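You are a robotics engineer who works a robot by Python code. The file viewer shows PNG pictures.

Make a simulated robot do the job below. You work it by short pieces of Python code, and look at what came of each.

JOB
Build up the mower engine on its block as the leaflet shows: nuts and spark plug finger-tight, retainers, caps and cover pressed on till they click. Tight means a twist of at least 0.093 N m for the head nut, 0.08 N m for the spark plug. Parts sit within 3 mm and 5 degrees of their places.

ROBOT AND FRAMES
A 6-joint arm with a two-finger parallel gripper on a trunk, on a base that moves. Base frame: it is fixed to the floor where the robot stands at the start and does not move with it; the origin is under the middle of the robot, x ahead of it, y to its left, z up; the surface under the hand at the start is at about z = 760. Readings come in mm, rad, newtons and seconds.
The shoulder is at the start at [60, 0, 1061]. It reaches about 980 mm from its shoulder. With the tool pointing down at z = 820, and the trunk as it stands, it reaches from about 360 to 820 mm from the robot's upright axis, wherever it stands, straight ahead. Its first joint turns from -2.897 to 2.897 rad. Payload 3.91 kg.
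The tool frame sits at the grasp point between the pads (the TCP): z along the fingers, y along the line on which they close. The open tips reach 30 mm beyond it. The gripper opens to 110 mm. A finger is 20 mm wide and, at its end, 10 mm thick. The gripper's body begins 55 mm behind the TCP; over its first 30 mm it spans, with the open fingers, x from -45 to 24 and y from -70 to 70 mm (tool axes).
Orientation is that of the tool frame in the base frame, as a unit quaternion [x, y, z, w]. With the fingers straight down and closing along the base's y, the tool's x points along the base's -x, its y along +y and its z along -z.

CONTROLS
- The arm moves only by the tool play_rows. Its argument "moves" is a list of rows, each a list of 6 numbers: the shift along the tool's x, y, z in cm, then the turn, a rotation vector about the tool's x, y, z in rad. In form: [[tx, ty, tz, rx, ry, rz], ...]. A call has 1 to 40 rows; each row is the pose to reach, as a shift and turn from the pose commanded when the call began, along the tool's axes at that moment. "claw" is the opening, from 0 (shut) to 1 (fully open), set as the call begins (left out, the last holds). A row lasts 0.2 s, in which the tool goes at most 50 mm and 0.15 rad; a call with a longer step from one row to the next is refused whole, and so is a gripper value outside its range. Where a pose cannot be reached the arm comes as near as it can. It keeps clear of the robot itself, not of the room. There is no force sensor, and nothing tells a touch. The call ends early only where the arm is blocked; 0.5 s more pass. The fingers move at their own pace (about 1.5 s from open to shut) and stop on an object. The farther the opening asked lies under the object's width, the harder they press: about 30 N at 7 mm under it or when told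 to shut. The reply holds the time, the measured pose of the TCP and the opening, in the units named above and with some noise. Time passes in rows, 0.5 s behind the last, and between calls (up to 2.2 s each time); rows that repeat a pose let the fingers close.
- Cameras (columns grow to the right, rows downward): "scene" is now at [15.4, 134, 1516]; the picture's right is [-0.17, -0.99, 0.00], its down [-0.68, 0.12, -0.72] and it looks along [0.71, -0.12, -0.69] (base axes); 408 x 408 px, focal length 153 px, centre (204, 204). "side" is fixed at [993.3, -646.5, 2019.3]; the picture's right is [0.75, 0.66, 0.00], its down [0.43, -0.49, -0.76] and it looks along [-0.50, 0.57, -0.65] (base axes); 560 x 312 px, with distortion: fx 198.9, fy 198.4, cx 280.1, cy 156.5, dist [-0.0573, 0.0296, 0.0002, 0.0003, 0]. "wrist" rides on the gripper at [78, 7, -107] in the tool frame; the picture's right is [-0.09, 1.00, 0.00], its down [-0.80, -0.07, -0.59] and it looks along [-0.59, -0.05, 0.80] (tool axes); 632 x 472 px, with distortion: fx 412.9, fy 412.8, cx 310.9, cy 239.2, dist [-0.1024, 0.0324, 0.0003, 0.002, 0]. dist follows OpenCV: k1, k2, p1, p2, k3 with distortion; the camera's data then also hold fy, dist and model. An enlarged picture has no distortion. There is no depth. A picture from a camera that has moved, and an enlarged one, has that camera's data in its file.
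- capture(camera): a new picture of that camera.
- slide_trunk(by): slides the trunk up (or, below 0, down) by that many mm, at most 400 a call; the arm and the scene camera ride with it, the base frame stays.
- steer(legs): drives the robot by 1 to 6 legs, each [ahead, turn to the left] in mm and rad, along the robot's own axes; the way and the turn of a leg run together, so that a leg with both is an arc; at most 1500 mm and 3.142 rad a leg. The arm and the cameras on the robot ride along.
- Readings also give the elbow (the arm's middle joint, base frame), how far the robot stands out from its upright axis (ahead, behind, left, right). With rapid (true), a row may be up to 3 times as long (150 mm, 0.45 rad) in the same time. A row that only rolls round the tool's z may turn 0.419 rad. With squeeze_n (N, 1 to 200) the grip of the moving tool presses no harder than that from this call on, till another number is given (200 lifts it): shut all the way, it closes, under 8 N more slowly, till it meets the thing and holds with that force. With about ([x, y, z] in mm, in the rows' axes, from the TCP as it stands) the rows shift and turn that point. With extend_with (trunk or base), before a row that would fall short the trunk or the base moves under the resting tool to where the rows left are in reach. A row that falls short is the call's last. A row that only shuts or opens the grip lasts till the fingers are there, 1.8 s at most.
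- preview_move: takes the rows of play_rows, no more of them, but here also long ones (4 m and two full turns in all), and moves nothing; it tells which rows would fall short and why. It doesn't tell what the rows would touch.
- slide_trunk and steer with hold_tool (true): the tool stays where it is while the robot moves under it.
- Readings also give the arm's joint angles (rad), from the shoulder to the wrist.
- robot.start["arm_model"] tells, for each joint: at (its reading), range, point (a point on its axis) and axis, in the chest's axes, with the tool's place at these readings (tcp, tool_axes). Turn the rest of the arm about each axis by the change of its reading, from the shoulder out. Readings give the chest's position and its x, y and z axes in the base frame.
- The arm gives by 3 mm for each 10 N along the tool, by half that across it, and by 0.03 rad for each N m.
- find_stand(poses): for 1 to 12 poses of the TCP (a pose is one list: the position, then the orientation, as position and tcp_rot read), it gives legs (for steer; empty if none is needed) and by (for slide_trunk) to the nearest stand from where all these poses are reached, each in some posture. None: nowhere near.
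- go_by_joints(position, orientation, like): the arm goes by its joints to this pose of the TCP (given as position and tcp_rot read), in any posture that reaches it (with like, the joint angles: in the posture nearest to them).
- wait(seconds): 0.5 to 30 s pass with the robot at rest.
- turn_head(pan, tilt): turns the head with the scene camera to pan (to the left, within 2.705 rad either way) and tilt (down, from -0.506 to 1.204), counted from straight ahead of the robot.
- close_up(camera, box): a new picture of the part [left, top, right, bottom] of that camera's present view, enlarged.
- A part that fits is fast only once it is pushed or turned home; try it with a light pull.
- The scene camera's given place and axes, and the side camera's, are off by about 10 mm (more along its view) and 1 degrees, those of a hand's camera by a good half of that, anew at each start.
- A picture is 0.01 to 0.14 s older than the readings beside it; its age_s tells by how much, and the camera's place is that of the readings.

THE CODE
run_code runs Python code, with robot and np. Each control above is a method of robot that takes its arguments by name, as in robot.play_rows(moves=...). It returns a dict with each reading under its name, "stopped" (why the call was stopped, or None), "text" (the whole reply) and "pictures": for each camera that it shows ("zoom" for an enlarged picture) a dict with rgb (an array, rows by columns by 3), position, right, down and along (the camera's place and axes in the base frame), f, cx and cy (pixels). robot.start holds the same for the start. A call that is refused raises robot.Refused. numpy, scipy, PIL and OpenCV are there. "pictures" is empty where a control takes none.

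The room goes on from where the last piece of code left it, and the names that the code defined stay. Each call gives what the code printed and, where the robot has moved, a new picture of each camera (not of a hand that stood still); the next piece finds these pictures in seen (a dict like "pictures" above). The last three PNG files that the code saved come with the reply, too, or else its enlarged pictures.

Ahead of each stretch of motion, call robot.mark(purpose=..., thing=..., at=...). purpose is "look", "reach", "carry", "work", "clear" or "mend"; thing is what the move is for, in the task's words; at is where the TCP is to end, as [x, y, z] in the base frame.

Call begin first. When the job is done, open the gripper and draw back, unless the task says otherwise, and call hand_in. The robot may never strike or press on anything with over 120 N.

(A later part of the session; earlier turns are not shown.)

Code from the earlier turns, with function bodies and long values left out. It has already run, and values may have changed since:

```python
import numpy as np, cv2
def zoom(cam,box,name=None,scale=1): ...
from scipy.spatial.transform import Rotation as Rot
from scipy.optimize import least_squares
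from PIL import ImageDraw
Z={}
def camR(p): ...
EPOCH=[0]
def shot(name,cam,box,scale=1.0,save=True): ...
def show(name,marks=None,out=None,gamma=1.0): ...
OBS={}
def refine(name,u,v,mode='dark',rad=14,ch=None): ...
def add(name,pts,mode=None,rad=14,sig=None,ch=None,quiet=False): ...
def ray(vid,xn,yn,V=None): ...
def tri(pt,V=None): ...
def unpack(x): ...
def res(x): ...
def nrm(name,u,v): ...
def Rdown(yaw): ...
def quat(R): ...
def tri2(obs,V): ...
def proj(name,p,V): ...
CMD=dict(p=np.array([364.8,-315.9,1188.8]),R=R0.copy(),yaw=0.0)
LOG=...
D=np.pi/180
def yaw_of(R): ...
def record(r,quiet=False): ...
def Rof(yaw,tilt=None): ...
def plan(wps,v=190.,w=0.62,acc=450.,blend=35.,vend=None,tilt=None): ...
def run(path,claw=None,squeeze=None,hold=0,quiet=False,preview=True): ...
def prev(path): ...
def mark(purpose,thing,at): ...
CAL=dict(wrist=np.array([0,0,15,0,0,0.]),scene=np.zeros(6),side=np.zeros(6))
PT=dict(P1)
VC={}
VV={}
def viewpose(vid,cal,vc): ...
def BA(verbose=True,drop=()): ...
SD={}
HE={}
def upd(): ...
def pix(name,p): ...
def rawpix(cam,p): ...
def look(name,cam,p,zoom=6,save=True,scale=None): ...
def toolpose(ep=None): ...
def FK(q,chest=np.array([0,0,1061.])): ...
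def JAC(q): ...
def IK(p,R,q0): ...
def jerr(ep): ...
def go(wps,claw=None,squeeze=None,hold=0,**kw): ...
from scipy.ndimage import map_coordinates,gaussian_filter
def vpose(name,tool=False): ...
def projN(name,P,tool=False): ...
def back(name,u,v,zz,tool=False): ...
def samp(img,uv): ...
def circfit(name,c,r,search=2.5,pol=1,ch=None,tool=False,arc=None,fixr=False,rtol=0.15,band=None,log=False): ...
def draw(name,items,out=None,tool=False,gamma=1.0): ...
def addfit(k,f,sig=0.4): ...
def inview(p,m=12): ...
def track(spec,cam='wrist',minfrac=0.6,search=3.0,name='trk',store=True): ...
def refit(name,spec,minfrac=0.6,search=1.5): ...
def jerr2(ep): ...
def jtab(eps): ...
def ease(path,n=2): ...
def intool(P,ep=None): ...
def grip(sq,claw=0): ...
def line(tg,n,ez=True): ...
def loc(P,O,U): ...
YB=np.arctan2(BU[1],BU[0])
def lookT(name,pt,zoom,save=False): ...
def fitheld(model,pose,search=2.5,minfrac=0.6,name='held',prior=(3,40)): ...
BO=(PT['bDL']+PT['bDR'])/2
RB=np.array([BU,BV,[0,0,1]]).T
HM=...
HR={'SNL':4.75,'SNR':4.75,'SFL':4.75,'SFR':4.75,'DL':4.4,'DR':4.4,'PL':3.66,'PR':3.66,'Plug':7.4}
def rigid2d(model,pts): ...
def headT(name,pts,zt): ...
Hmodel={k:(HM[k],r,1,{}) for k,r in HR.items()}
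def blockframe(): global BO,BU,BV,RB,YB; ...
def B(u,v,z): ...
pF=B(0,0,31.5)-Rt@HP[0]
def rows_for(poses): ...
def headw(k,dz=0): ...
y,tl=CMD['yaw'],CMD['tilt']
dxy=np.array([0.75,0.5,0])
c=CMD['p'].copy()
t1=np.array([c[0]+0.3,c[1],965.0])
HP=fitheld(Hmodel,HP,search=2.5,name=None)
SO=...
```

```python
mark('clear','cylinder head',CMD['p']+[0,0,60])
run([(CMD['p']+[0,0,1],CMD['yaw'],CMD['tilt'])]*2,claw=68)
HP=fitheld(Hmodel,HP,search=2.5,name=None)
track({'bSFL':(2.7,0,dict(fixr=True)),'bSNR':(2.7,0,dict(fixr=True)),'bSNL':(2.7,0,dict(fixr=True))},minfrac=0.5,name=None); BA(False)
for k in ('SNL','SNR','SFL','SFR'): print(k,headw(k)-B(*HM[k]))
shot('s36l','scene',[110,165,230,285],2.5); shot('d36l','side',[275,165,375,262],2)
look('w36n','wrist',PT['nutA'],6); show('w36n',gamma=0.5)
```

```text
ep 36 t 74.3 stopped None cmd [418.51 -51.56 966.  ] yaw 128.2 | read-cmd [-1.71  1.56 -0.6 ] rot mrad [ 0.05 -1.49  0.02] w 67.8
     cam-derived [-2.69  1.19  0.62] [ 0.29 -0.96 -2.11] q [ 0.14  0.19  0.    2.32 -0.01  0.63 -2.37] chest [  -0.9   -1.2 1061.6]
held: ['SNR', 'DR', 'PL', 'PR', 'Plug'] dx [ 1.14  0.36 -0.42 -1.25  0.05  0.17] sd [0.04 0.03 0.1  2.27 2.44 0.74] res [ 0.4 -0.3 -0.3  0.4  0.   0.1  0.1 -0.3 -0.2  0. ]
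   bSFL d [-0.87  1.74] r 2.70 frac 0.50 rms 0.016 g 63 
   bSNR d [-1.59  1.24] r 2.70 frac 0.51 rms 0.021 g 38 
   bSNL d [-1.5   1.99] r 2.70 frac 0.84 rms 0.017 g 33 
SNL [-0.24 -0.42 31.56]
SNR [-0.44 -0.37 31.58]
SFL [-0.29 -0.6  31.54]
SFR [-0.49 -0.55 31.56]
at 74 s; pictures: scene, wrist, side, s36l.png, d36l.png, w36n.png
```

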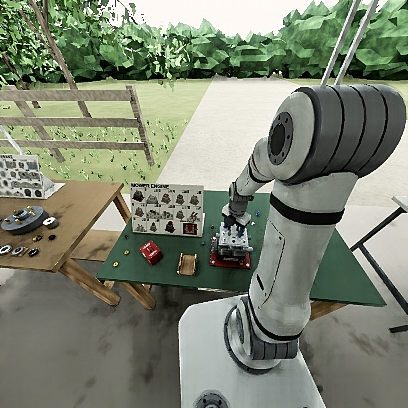

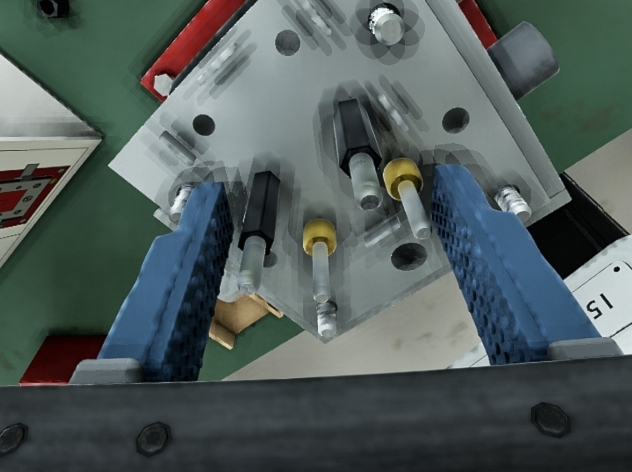

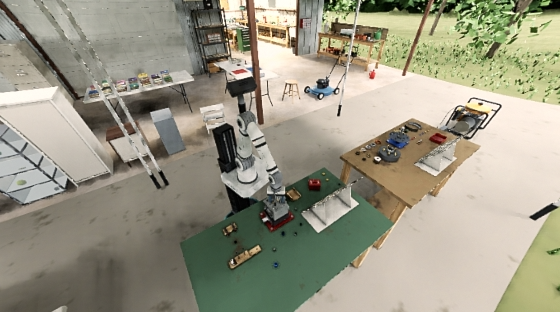

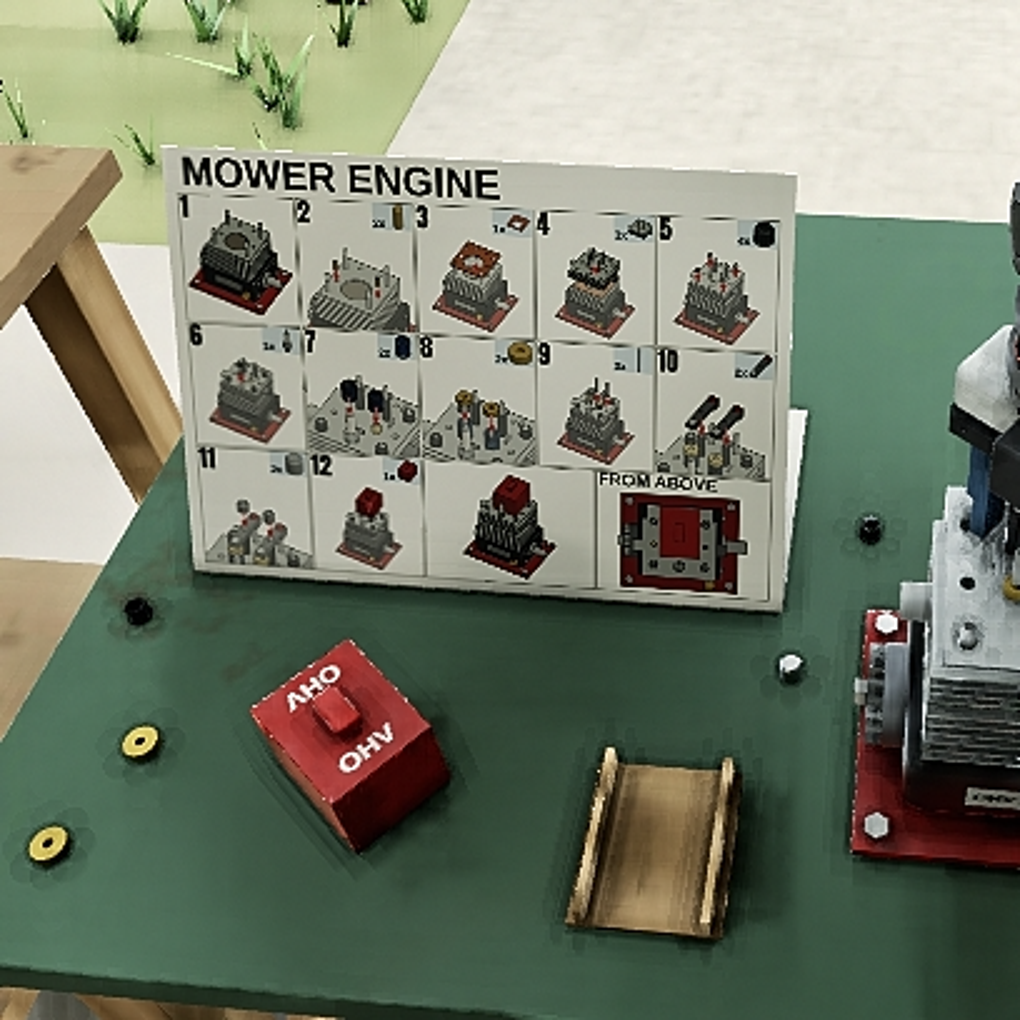

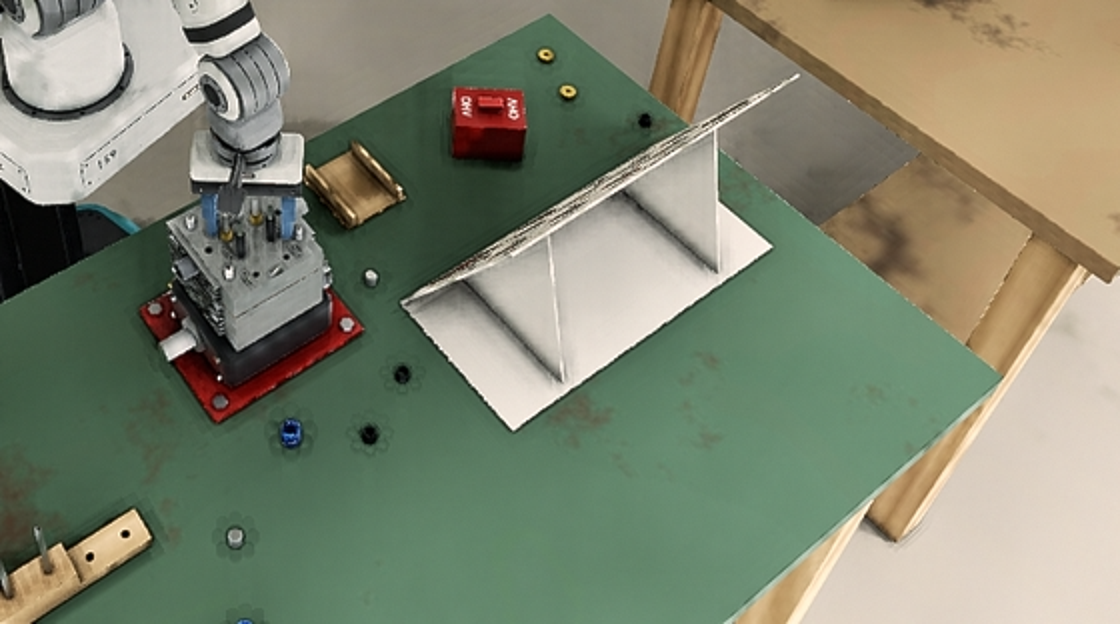

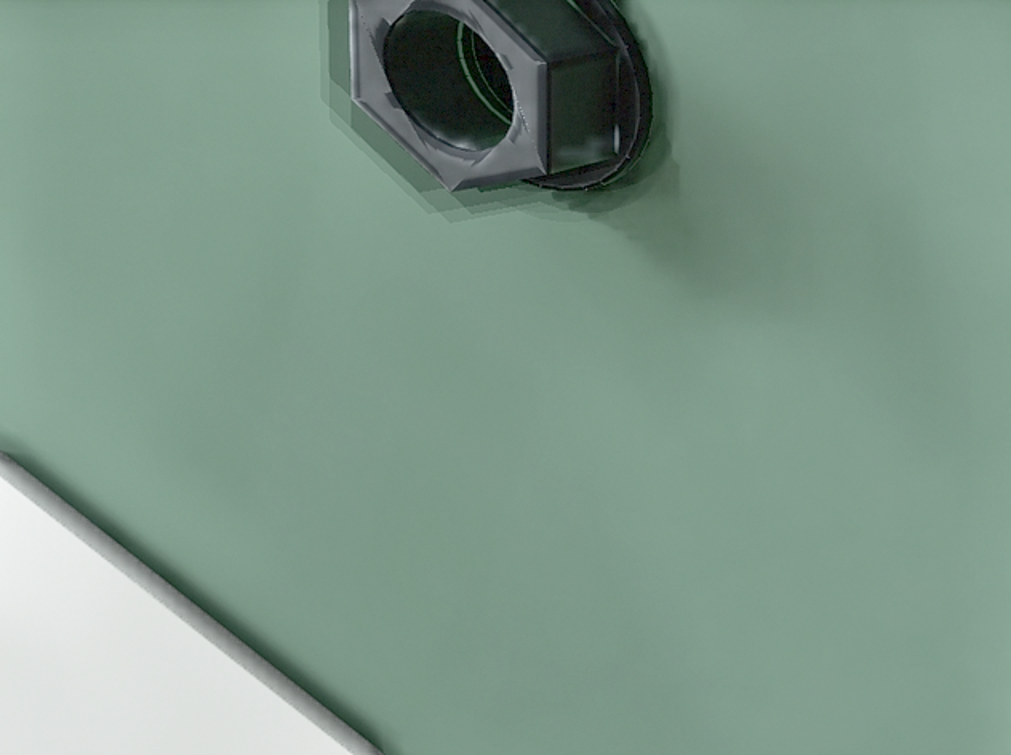

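```python
upd()
LF={}
for k,(a,b) in dict(topR=((797,176),(512,255)),topL=((163,147),(799,74)),botR=((780,611),(402,302)),backR=((808,410),(514,431))).items():
    LF[k],e=tri2([('s36l',*a),('d36l',*b)],VV); print(k,LF[k],e)
LF['botL']=back('s36l',193,572,759); print('botL',LF['botL'])
add('w36n',dict(nutA=(449,80)),sig=4); BA(False)
for k in ('nutA','nutB','nutC','nutD','cap1','cap2','ret1','ret2','spr1','plug'):
    if k in PT: print(k,PT[k],SD.get(k))
V=np.array([back('w36n',u,v,PT['nutA'][2]) for u,v in ((353,98),(452,190),(547,173),(547,62))])
print(V-PT['nutA'],[np.linalg.norm(V[i+1]-V[i]) for i in range(3)],[np.degrees(np.arctan2(*(V[i+1]-V[i])[1::-1])) for i in range(3)])
for h in (9,10,11,12): print(h,back('w36n',618,152,PT['nutA'][2]-h)-V[2])
f=circfit('w36n',PT['nutA'],4.4,search=1.5,pol=1,log=True); print(f['c'],f['r'],f['frac'])
print('nutC',back('s20r',396,494,772),back('d_rack',400,298,772))
```

```text
topR [ 674.1    41.73 1023.08] [0.71, 0.71]
topL [ 782.46  447.53 1024.1 ] [1.02, 1.02]
botR [529.61  81.25 763.79] [0.0, 0.0]
backR [715.81  30.2  761.68] [1.09, 1.09]
botL [639.93 489.54 759.  ]
nutA [585.94   5.83 771.73] [0.49 0.49 0.8 ]
nutB [602.56 -74.28 771.73] [0.68 0.65 0.8 ]
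nutD [607.03 517.92 771.74] [0.89 1.05 0.81]
cap1 [ 569.01 -249.2   772.31] [0.44 0.36 0.75]
cap2 [482.32  81.83 772.32] [0.45 0.42 0.76]
ret1 [501.73 496.26 767.65] [0.76 1.   0.98]
ret2 [441.43 537.7  767.66] [0.81 1.03 0.99]
spr1 [ 638.95 -312.51  783.73] [0.68 0.64 1.04]
plug [ 442.17 -478.47  834.34] [0.51 0.56 0.99]
[[ 5.46  4.8   0.  ]
 [-1.67  7.03  0.  ]
 [-7.2   2.11  0.  ]
 [-5.67 -5.15  0.  ]] [np.float64(7.471500739626761), np.float64(7.403395448337545), np.float64(7.420892824907811)] [np.float64(162.6450482545221), np.float64(-138.36048800948663), np.float64(-78.07856574252276)]
9 [-0.42 -0.65 -9.  ]
10 [ -0.02  -0.26 -10.  ]
11 [  0.37   0.14 -11.  ]
12 [  0.77   0.53 -12.  ]
[585.93   5.82 771.73] 4.354217719945495 0.85
nutC [ 339.7  -378.55  772.  ] [ 338.65 -377.19  772.  ]
at 74 s; pictures: none, as the robot has not moved
```

```python
def polyfit(name,c,af,n=6,ang=None,search=2.0,tool=False,angs=None,log=True,pol=0,fixaf=True):
    """regular polygon on plane z=c[2]; returns centre and the angle of a flat's normal"""
    z=Z[name]; a=z['rgb'].astype(float); c=np.array(c,float)
    if log: a=60*np.log(a+8)
    ims=[gaussian_filter(a[...,i],0.9) for i in range(3)]
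    mmpp=np.linalg.norm(c-vpose(name,tool)['pos'])/z['f']; e=max(1.3*mmpp,0.1)
    side=af*np.tan(np.pi/n); ss=np.linspace(-0.4,0.4,9)*side
    def pts(th,af):
        t=th+np.arange(n)*2*np.pi/n; N=np.stack([np.cos(t),np.sin(t),0*t],-1); T=np.stack([-np.sin(t),np.cos(t),0*t],-1)
        return (N[:,None]*af/2+T[:,None]*ss[None,:,None]).reshape(-1,3),np.repeat(N,len(ss),0)
    def score(cc,th,af):
        P_,N=pts(th,af); u1=projN(name,cc+P_+e*N,tool); u0=projN(name,cc+P_-e*N,tool)
        g=np.sqrt(sum((samp(im,u1)-samp(im,u0))**2 for im in ims)/3); return np.sqrt(g).mean(-1)
    gs=np.arange(-search,search+1e-6,max(e,search/16)); X,Y=np.meshgrid(gs,gs); off=np.stack([X,Y,0*X],-1).reshape(-1,1,3)
    best=(-1,)
    for th in (np.arange(0,360/n,2.5)*D if angs is None else np.array(angs)*D):
        s=score(c+off,th,af); i=s.argmax()
        if s[i]>best[0]: best=(s[i],c+off[i,0],th)
    from scipy.optimize import minimize
    x0=np.array([best[1][0],best[1][1],best[2]*af/2,af])
    o=minimize(lambda x:-score(np.array([x[0],x[1],c[2]]),x[2]/(af/2),af if fixaf else x[3]),x0,method='Nelder-Mead',options=dict(initial_simplex=np.vstack([x0,x0+0.12*np.eye(4)]),xatol=0.005,fatol=1e-3))
    x=o.x; return dict(c=np.array([x[0],x[1],c[2]]),th=x[2]/(af/2),af=af if fixaf else x[3],n=n,score=-o.fun,name=name,tool=tool,r=af/2)
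def drawpoly(name,fs,circles=(),gamma=0.55,out=None):
    im=draw(name,list(circles),out=out,gamma=gamma); d=ImageDraw.Draw(im); s=Z[name]['scale']
    for f in fs:
        t=f['th']+(np.arange(f['n'])+.5)*2*np.pi/f['n']; Rr=f['af']/2/np.cos(np.pi/f['n'])
        for u,v in projN(name,f['c']+Rr*np.stack([np.cos(t),np.sin(t),0*t],-1),f['tool'])*s: d.ellipse([u-2,v-2,u+2,v+2],fill=(255,255,0))
    im.save((out or name)+'.png')
f=polyfit('w36n',PT['nutA'],12.9); print(f['c'],f['th']/D)
for nm in ('w24','w25','w22','w7'):
    f=polyfit(nm,PT['nutB'],12.9,search=3); print(nm,f['c'],f['th']/D%60,f['score'])
```

```text
[586.09   5.18 771.73] 12.585708995236345
w24 [599.68 -77.68 771.73] 15.3952213802533 0.6682333921549817
w25 [599.62 -77.22 771.73] 10.341610514547364 0.6399052256060647
w22 [599.62 -73.83 771.73] 4.928957933509312 6.421164426595809
w7 [599.8  -74.11 771.73] 11.012725382787417 7.015277175655576
at 74 s; pictures: none, as the robot has not moved
```

```python
ZN=771.7
nb=np.array([600.5,-74.1,ZN]); c=CMD['p'].copy()
mark('reach','first head nut',[nb[0],nb[1],795])
pa=ease(plan([([c[0],c[1],1030],None),([560,-70,1020],150*D),([nb[0],nb[1],930],157*D),([nb[0],nb[1],850],157*D)],blend=[12,35,25],acc=300,tilt=[0,0,0]),3)
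t=prev(pa); print(len(pa),t); assert 'every row' in t
run(pa)
look('w37','wrist',nb,4.5)
f=polyfit('w37',nb,12.9,search=4); g=circfit('w37',f['c'],4.35,search=1,log=True); print(f['c'],f['th']/D%60,f['score'],g['c'],g['r'])
drawpoly('w37',[f],[g]); shot('w37f','wrist',[0,0,632,472],1.6);
```

```text
16 every row is in reach
ep 37 t 77.7 stopped None cmd [600.5 -74.1 850. ] yaw 157.0 | read-cmd [-0.8  1.6 -0.4] rot mrad [ 2.36  1.56 -1.21] w 67.8
     cam-derived [-2.84  1.03  1.26] [ 2.04  2.65 -1.15] q [ 0.14  0.74  0.    1.77  0.    0.63 -2.88] chest [  -0.8   -1.2 1061.6]
[603.29 -74.67 771.7 ] 24.381047936269823 4.483321814862161 [604.14 -75.05 771.7 ] 4.05471687743977
at 78 s; pictures: scene, wrist, side, w37.png, w37f.png
```

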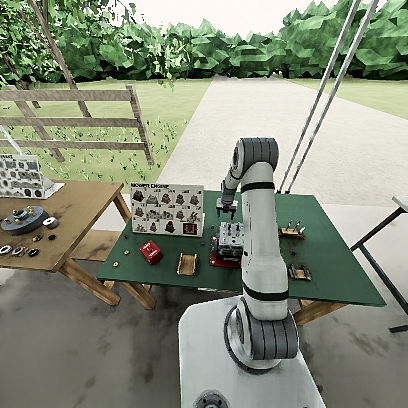

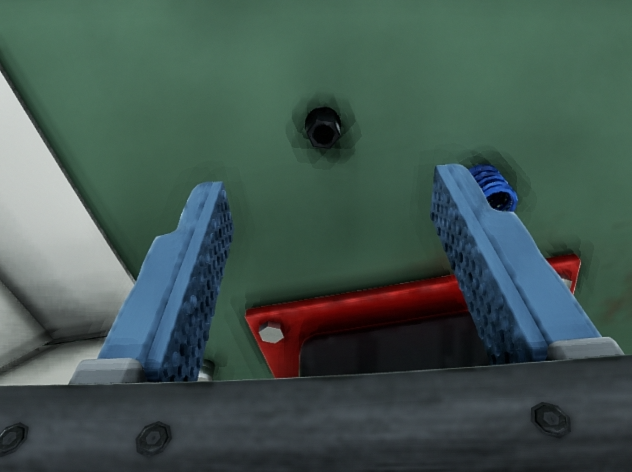

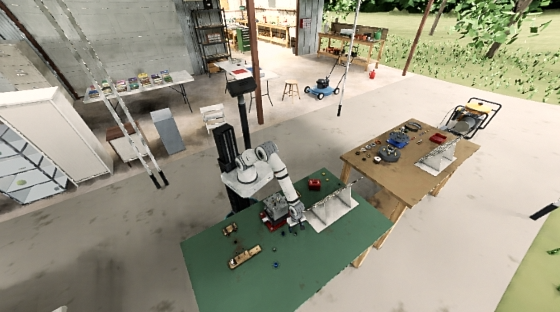

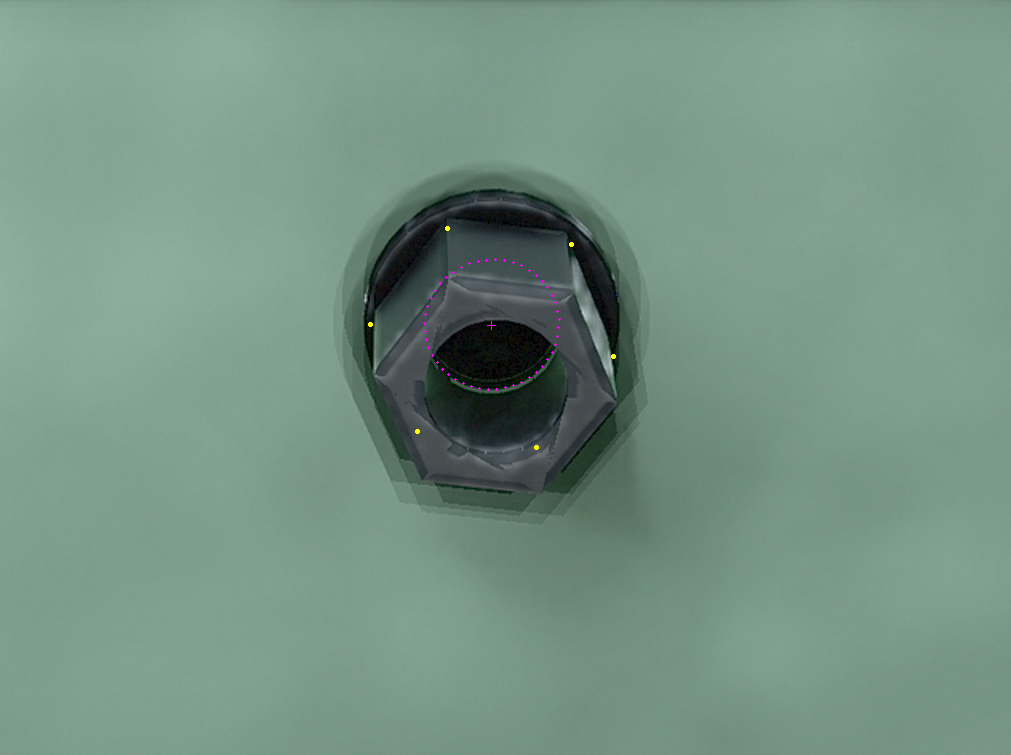

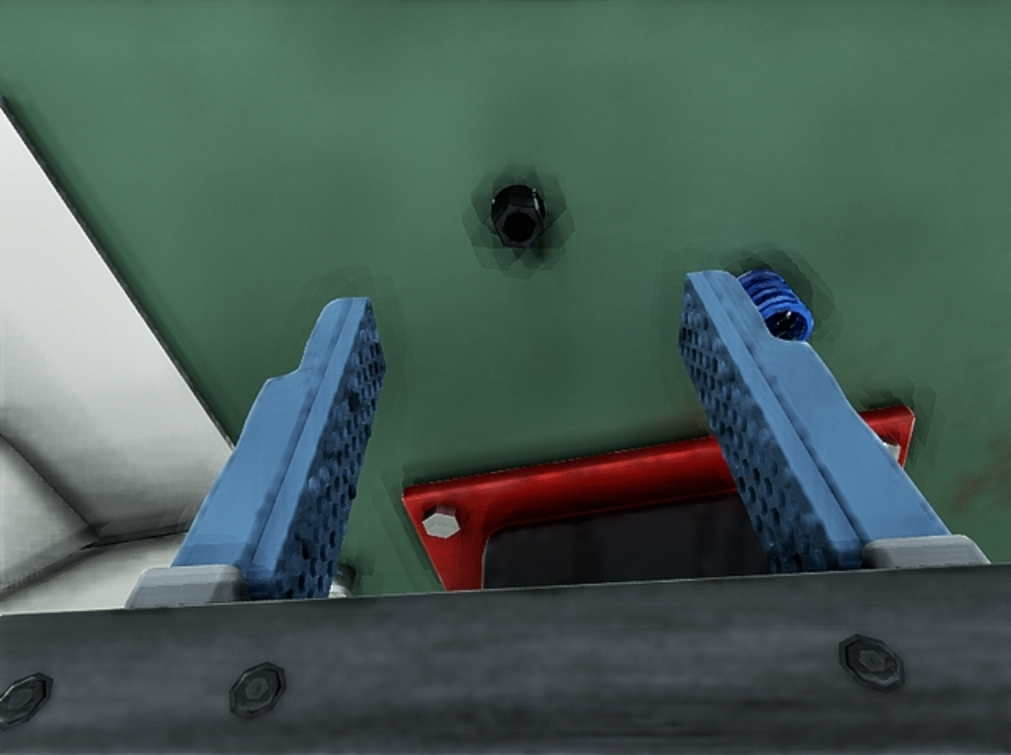

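```python
def hexman(name,vs,z,tool=False):
    V=np.array([back(name,u,v,z,tool) for u,v in vs]); c=V.mean(0); d=V-c
    th=np.angle(np.mean(np.exp(6j*np.arctan2(d[:,1],d[:,0]))))/6+30*D
    return c,th,np.linalg.norm(d,axis=1).mean()*np.sqrt(3)
cN,th,af=hexman('w37',[(449,276),(573,290),(617,401),(542,493),(423,481),(374,377)],ZN); print(cN,th/D%60,af,intool(cN))
for key in [k for k in OBS if k[1]=='nutB']: del OBS[key]
add('w37',dict(nutB=(496.3,386.3)),sig=2); add('s27',dict(nutB=(290,493))); add('s29',dict(nutB=(511,510))); add('d_head',dict(nutB=(404,60)))
add('w37f',dict(boltFL=(441,520)),'bright',17,ch=[0,.5,.5])
BA(False); print(PT['nutB'],SD['nutB'],intool(PT['nutB'])); jtab([37])
```

```text
[600.49 -73.5  771.7 ] 25.862722381700173 13.089111790651389 [ 3.03 -0.65 79.55]
[602.12 -74.39 771.91] [0.39 0.41 0.7 ] [ 3.73 -0.64 78.28]
37 dq [  -5  548 -544    5   -4 -502] err [-0.  -3.2  6.2  1.6 -1.6 -0.1] xyz [-1.96  0.49  0.19]
at 78 s; pictures: none, as the robot has not moved
```

```python
tg=PT['nutB']+[0.5,0,22.8]; yN=115.9*D
run(ease(plan([(tg+[0,0,20],yN),(tg,yN)],v=110,w=0.65,acc=200,blend=6),3),claw=26)
look('w38','wrist',PT['nutB'],4.5)
f=polyfit('w38',PT['nutB'],13.0,search=2.5,angs=[23,26,29]); print(f['c'],f['th']/D%60,f['score'],intool(f['c']))
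drawpoly('w38',[f],[([0,0,22.8],4.35,True)]);
```

```text
ep 38 t 80.4 stopped None cmd [602.62 -74.39 794.71] yaw 115.9 | read-cmd [0.08 2.09 0.09] rot mrad [ 4.45 -0.43 -2.89] w 26.2
     cam-derived [-1.55 -0.02 -1.61] [ 4.6   2.01 -0.66] q [ 0.14  0.85  0.    1.75  0.01  0.54 -2.16] chest [  -0.7   -1.2 1061.6]
[603.05 -75.92 771.91] 25.612430754943254 4.627736760974321 [ 2.33 -1.12 21.18]
at 80 s; pictures: scene, wrist, side, w38.png
```

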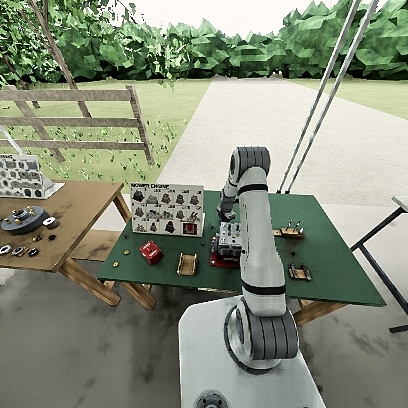

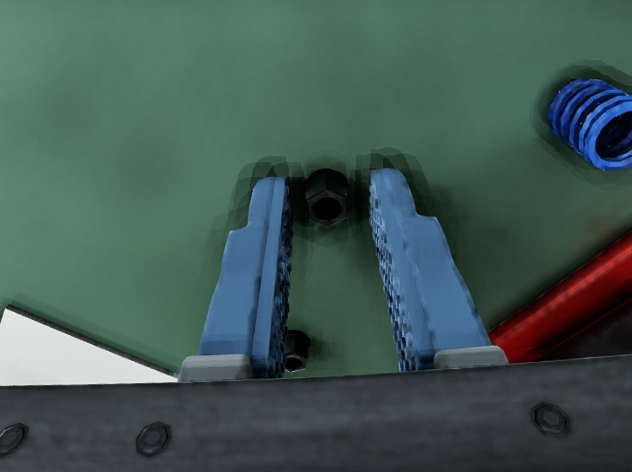

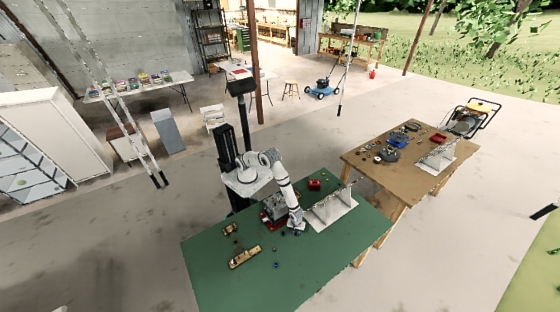

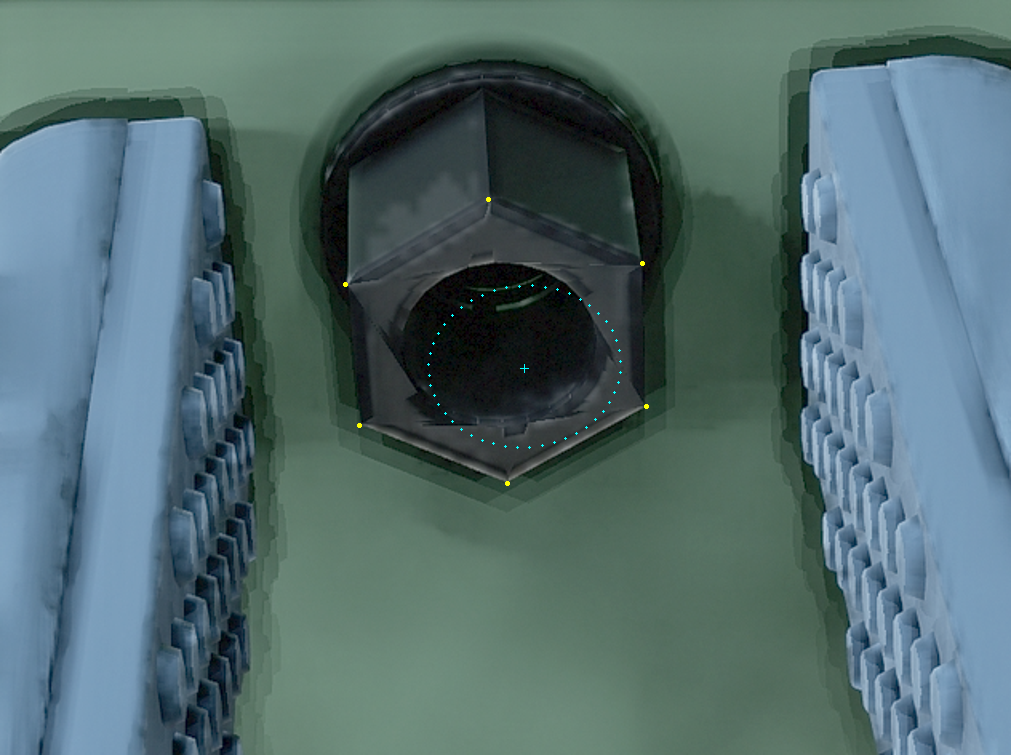

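```python
def nutfit(name,c0,tool=True,angs=None,search=2.0):
    """hex top in the tool frame; depth from its known size"""
    f=polyfit(name,c0,13.0,search=search,tool=tool,angs=angs); f=polyfit(name,f['c'],13.0,search=0.3,tool=tool,angs=[f['th']/D],fixaf=False)
    return f
f=nutfit('w38',[2.3,-1.1,21.2],angs=[27,30,33]); print(f['c'],f['af'],f['th']/D)
R=Rof(CMD['yaw']); tg=CMD['p']+R@np.array([1.4,-0.9,0])
run([(tg,CMD['yaw'],CMD['tilt'])]*3,claw=0,squeeze=20)
lookT('w39',[0,0,22],4.5); f=nutfit('w39',[0.5,0,22.3],angs=[27,30,33]); print(f['c'],f['af'],f['th']/D,f['score']); drawpoly('w39',[f])
```

```text
[ 2.26 -1.1  21.2 ] 12.846858099046424 30.760650420133075
ep 39 t 81.7 stopped None cmd [604.04 -75.26 794.71] yaw 115.9 | read-cmd [-0.74 -0.44 -0.11] rot mrad [ 7.21  0.21 -2.89] w 12.5
     cam-derived [-1.83  0.99 -0.52] [ 4.73  1.43 -1.62] q [ 0.14  0.85  0.    1.75  0.01  0.55 -2.17] chest [  -1.    -1.2 1061.6]
[ 0.14  0.24 22.3 ] 12.979383261690577 30.333550937021034 4.993017583617929
at 82 s; pictures: scene, wrist, side, w39.png
```

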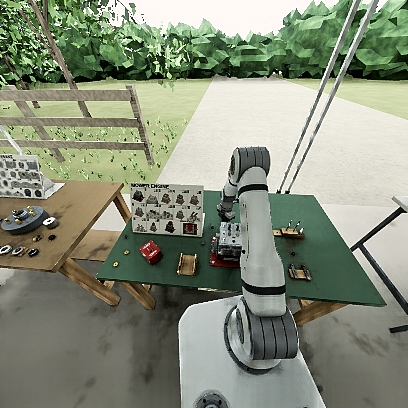

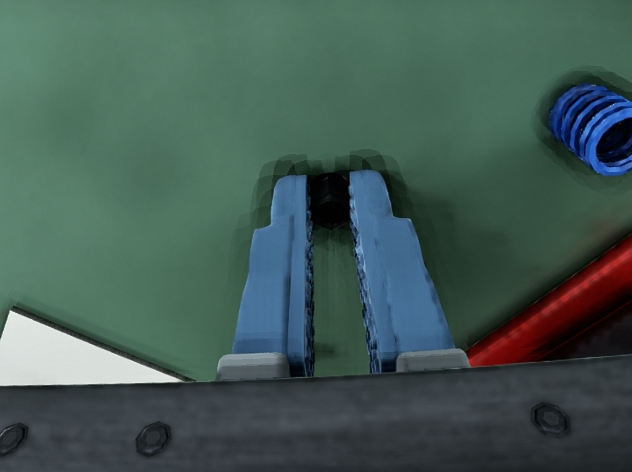

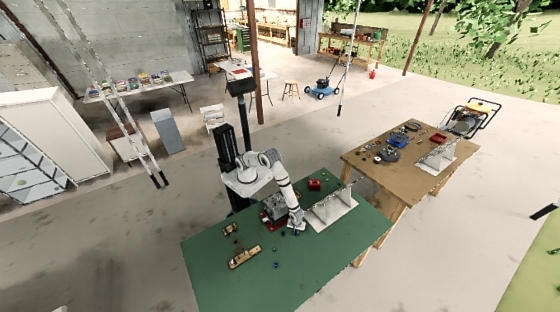

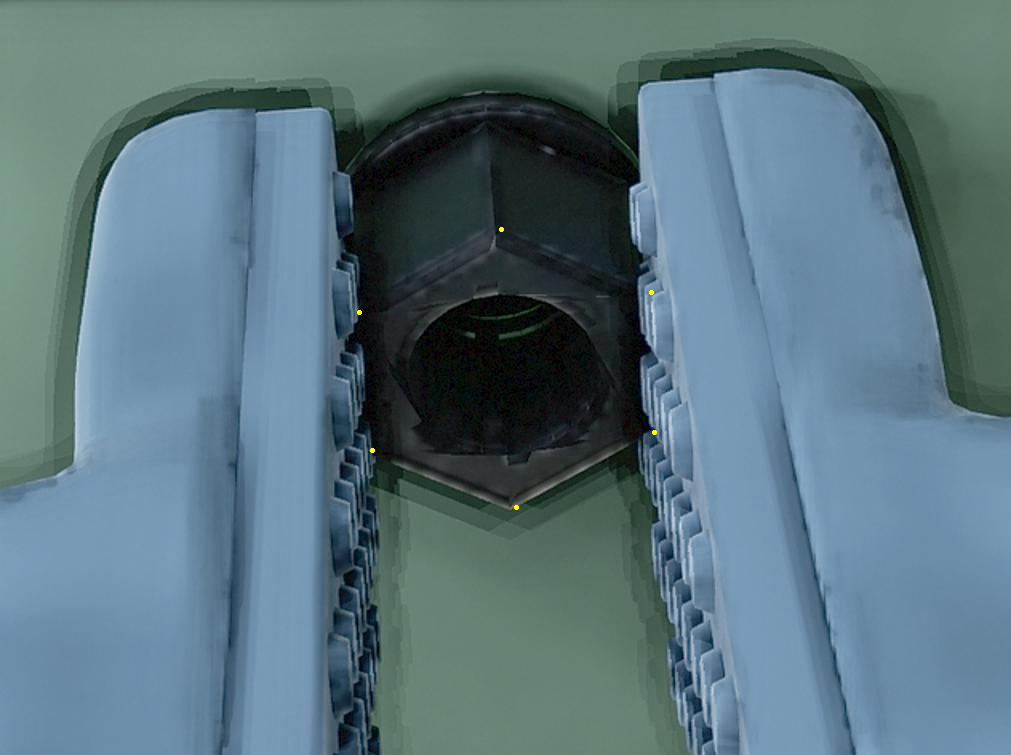

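```python
BA(False); print(blockframe())
p,R=toolpose(36); JO=p+R@HP[0]; Rw=R@HP[1]; JY=np.arctan2(Rw[1,0],Rw[0,0]); RJ=Rot.from_euler('z',JY).as_matrix(); print(RB.T@(JO-BO),(JY-YB)/D)
def J(u,v,z): return JO+RJ@np.array([u,v,z],float)
for k,m in HM.items(): PT['j'+k]=J(*m)
def pnp(verbose=True,vid=None,sig=(1.0,2.0)):
    vid=vid or ('wrist',EPOCH[0]); ob=[(k,o) for (v,k),o in OBS.items() if v==vid and k[0]!='F' and k in PT]
    def rs(x):
        V=viewpose(vid,CAL[vid[0]],x); r=[]
        for k,(a,b,s) in ob:
            q=V['R'].T@(PT[k]-V['pos']); s=np.hypot(s,0.06/q[2]); r+=[(q[0]/q[2]-a)/s,(q[1]/q[2]-b)/s]
        return np.r_[r,x[:3]/sig[0],x[3:]/sig[1]]
    s=least_squares(rs,np.zeros(6),loss='soft_l1',f_scale=2); VC[vid]=s.x; upd()
    if verbose:
        print('pnp',{k:np.round(np.hypot(*s.fun[2*i:2*i+2]),1).item() for i,(k,o) in enumerate(ob)})
        if vid[0]=='wrist':
            p,R=toolpose(vid[1]); e=LOG[vid[1]]; print('   true-cmd',p-e['cmd_p'],'rot',1000*Rot.from_matrix(R@e['cmd_R'].T).as_rotvec())
SJ={'jDL':(4.48,1),'jDR':(4.48,1),'jPL':(3.68,1),'jPR':(3.68,1),'jPlug':(7.37,1)}
SS={k:(2.7,0,dict(fixr=True)) for k in ('bSNL','bSNR','bSFL','bSFR')}
def locate(spec,name='trk',minfrac=0.55,search=3.5):
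    o=track(spec,minfrac=minfrac,search=search,name=name); pnp(); return o
st=PT['bSNL']; c=CMD['p'].copy(); yS=168*D; tg=np.array([st[0],st[1],st[2]+35.3+5])
mark('carry','first head nut',tg)
pa=ease(plan([([c[0],c[1],1035],None),([tg[0],tg[1],1035],yS),(tg,yS)],blend=[45,14],acc=250),3)
t=prev(pa); print(len(pa),t); assert 'every row' in t
run(pa,hold=1)
locate({**SJ,**SS})
lookT('w40',[0,0,30],4); f=nutfit('w40',[0.1,0,22.3],angs=[27,30,33],search=1); print(f['c'],f['af'],f['th']/D,f['score'])
print('stud in tool',intool(st)); drawpoly('w40',[f],[(st,2.7),(st-[0,0,1.3],4),(PT['jSNL'],4.77)])
```

```text
(array([406.96, -51.5 , 894.23]), np.float64(-14.893885800871361), np.float64(0.09129071332206706))
[-0.18 -0.37 31.3 ] -0.13828341591597276
22 every row is in reach
ep 40 t 86.4 stopped None cmd [381.56   0.76 980.52] yaw 168.0 | read-cmd [ 0.14  0.04 -0.02] rot mrad [0.63 5.97 3.14] w 12.5
     cam-derived [-2.98  0.63 -0.31] [-0.95  5.69  2.32] q [-0.01  0.07  0.    2.42 -0.    0.65 -2.93] chest [  -0.9   -1.2 1061.6]
   jDL d [-1.27 -0.09] r 4.48 frac 0.92 rms 0.043 g 31 
   jDR d [-1.39 -0.35] r 4.49 frac 1.00 rms 0.030 g 74 
   jPlug d [-1.47 -0.18] r 7.37 frac 0.84 rms 0.042 g 42 
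   bSNL d [ 3.28 -1.91] r 2.70 frac 0.51 rms 0.073 g 33 REJECT
   bSNR d [-1.63 -0.13] r 2.70 frac 0.88 rms 0.024 g 53 
pnp {'jDL': 0.1, 'jDR': 1.2, 'jPlug': 0.9, 'bSNR': 2.1}
   true-cmd [-1.82  0.63 -0.69] rot [-0.13  5.89  3.59]
[ 0.11  0.23 22.3 ] 12.948293905748809 30.02968035054838 5.51679878400869
stud in tool [ 2.13  0.19 39.6 ]
at 86 s; pictures: scene, wrist, side, trk.png, w40.png
```

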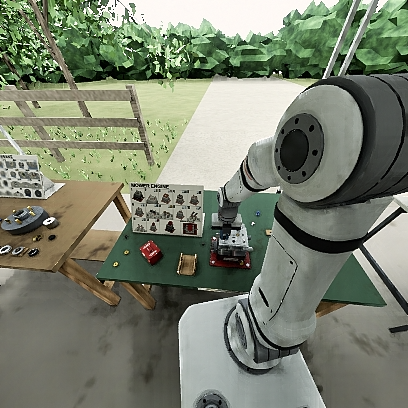

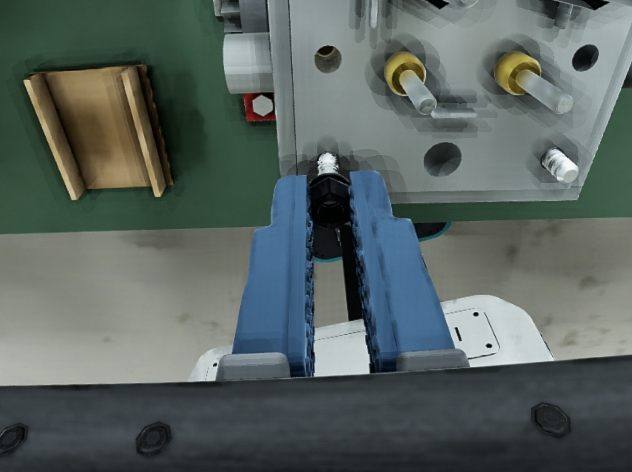

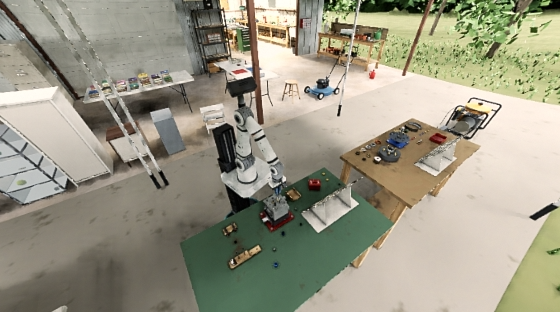

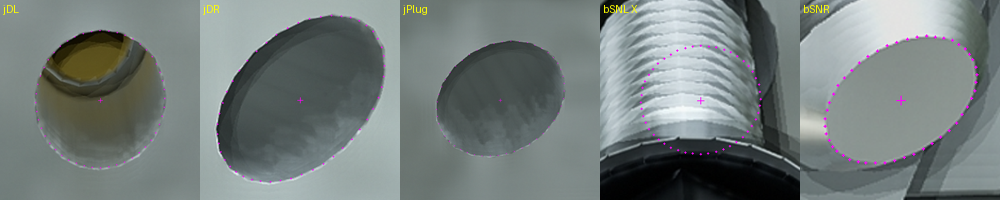

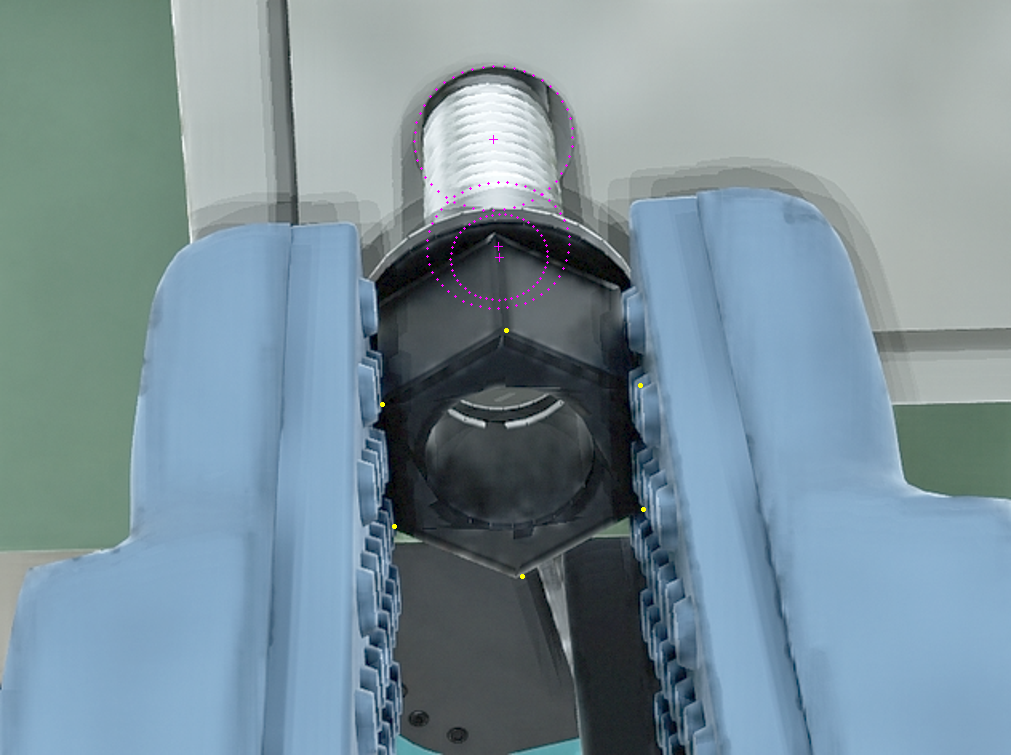

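```python
c=CMD['p'].copy(); y,tl=CMD['yaw'],CMD['tilt']; dxy=np.array([1.7,-0.45,0])
mark('work','first head nut',c+dxy+[0,0,-19])
run([(c+dxy*min(1,(i+1)/2)+[0,0,dz],y,tl) for i,dz in enumerate((-0.5,-1.6,-3,-4.4,-5.8,-7,-7.8,-8))],hold=1)
locate({k:v for k,v in {**SJ,**SS}.items() if k!='bSNL'},name=None)
lookT('w41',[0,0,30],4); f=nutfit('w41',[0.1,0,22.3],angs=[27,30,33],search=1.5); print(f['c'],f['af'],f['th']/D,f['score'])
print('stud in tool',intool(st)); drawpoly('w41',[f],[(st,2.7),(PT['jSNL'],4.77)])
```

```text
ep 41 t 88.3 stopped None cmd [383.26   0.31 972.52] yaw 168.0 | read-cmd [ 0.94  0.99 -1.12] rot mrad [2.41 3.77 1.15] w 12.5
     cam-derived [-1.97 -0.96 -1.72] [0.72 3.71 2.52] q [ 0.    0.1   0.    2.42  0.    0.63 -2.94] chest [  -0.8   -0.8 1061.6]
   jDL d [-0.23 -0.86] r 4.42 frac 0.88 rms 0.040 g 32 
   jDR d [-0.    0.01] r 4.44 frac 0.99 rms 0.027 g 69 
   jPlug d [ 0.26 -0.55] r 7.26 frac 0.89 rms 0.044 g 40 
   bSNR d [0.44 0.24] r 2.70 frac 0.93 rms 0.060 g 58 
pnp {'jDL': 0.2, 'jDR': 1.1, 'jPlug': 1.1, 'bSNR': 2.4}
   true-cmd [-1.34 -0.22 -0.23] rot [1.57 4.8  3.29]
[ 0.28 -0.1  22.3 ] 13.027467255225119 31.773038427652953 5.501707774907283
stud in tool [-0.33 -0.57 32.07]
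at 88 s; pictures: scene, wrist, side, w41.png
```

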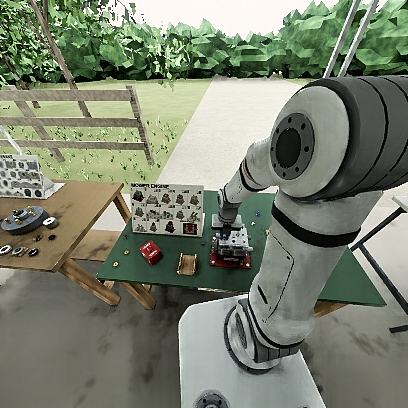

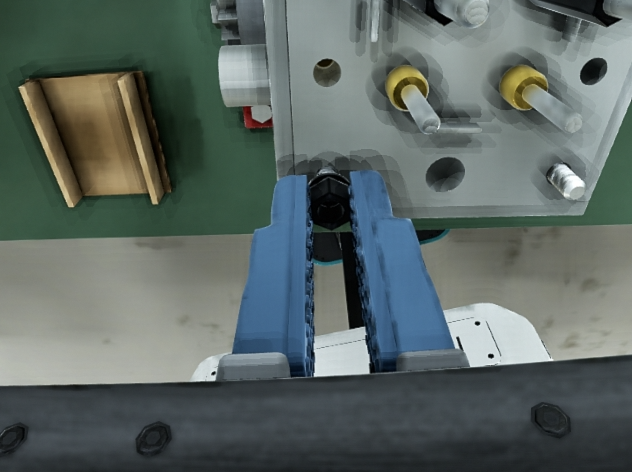

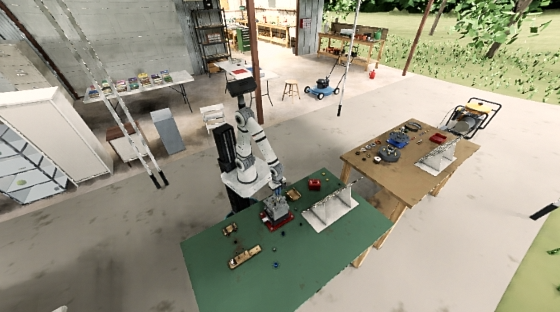

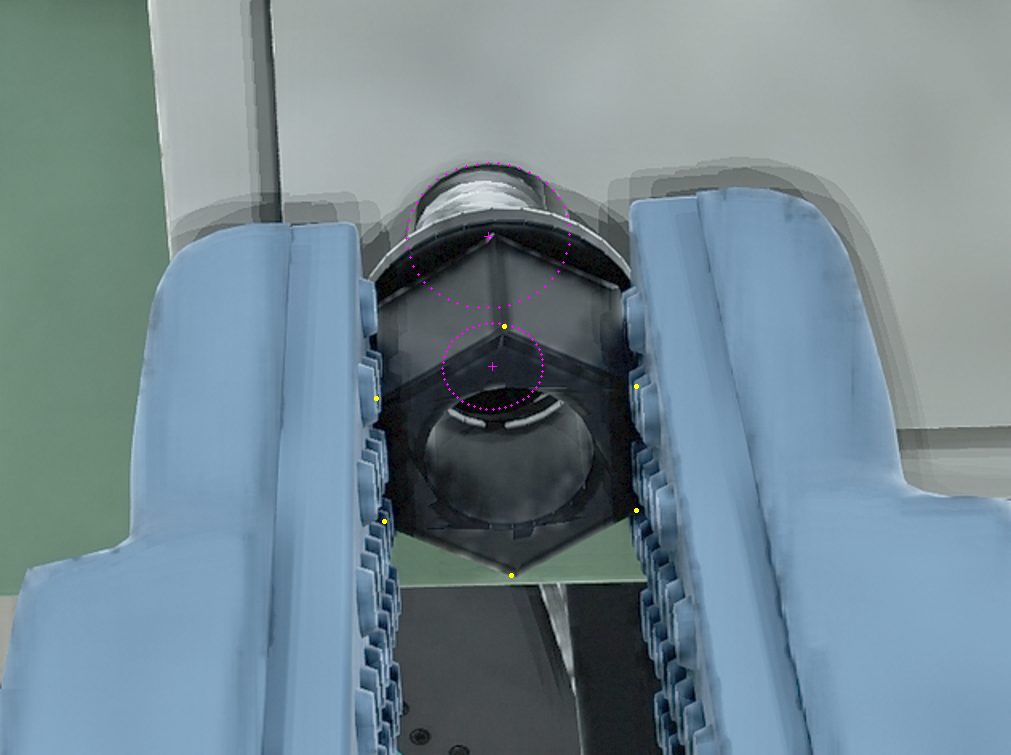

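```python
c=CMD['p'].copy()
run(line(c+[-0.2,0.2,-4],4),hold=1)
SPEC={k:v for k,v in {**SJ,**SS}.items() if k!='bSNL'}
SPEC.update({'jVL':(1.75,0,dict(rtol=0.15,search=2.5)),'jVR':(1.75,0,dict(rtol=0.15,search=2.5))})
locate(SPEC,name='trk')
def nutstate(st,c0=(0.1,0,22.3),name=None,angs=None):
    name=name or f'w{EPOCH[0]}n'
    lookT(name,[0,0,28],4.5); f=polyfit(name,c0,13.0,search=1.6,tool=True,angs=angs)
    s=intool(st); d=f['c']-HE['t']; k=(s[0]-HE['t'][0])/d[0]; top=HE['t']+k*d
    print('nut in tool',f['c'],'angle %.1f'%(f['th']/D%60),'score %.1f'%f['score'],'| stud',s,'nut top over stud top (if coaxial) %.2f'%(s[2]-top[2]),' (if not slipped) %.2f'%(s[2]-c0[2]))
    drawpoly(name,[f],[(st,2.7)]); return f
nutstate(st);
```

```text
ep 42 t 89.4 stopped None cmd [383.06   0.51 968.52] yaw 168.0 | read-cmd [0.54 0.49 0.08] rot mrad [-1.78  2.2   3.14] w 12.5
     cam-derived [-1.49  1.39 -0.6 ] [-1.4   1.94  2.86] q [-0.    0.1   0.    2.42 -0.    0.61 -2.93] chest [  -0.7   -1.2 1061.6]
   jDL d [0.5  1.14] r 4.23 frac 0.55 rms 0.054 g 45 
   jDR d [0.25 1.23] r 4.48 frac 1.00 rms 0.030 g 69 
   jPlug d [0.28 1.19] r 7.34 frac 0.90 rms 0.038 g 38 
   bSNR d [0.22 1.47] r 2.70 frac 0.90 rms 0.033 g 55 
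   jVL d [0.46 0.67] r 2.09 frac 0.77 rms 0.033 g 55 
   jVR d [0.39 0.2 ] r 2.06 frac 0.84 rms 0.032 g 28 
pnp {'jDL': 1.1, 'jDR': 0.6, 'jPlug': 0.7, 'bSNR': 4.3, 'jVL': 0.5, 'jVR': 8.5}
   true-cmd [-2.38  0.52 -1.51] rot [-11.15   0.26   8.64]
nut in tool [ 0.25 -0.05 22.3 ] angle 30.5 score 5.7 | stud [ 0.86 -0.21 26.79] nut top over stud top (if coaxial) 5.42  (if not slipped) 4.49
at 89 s; pictures: scene, wrist, side, trk.png, w42n.png
```

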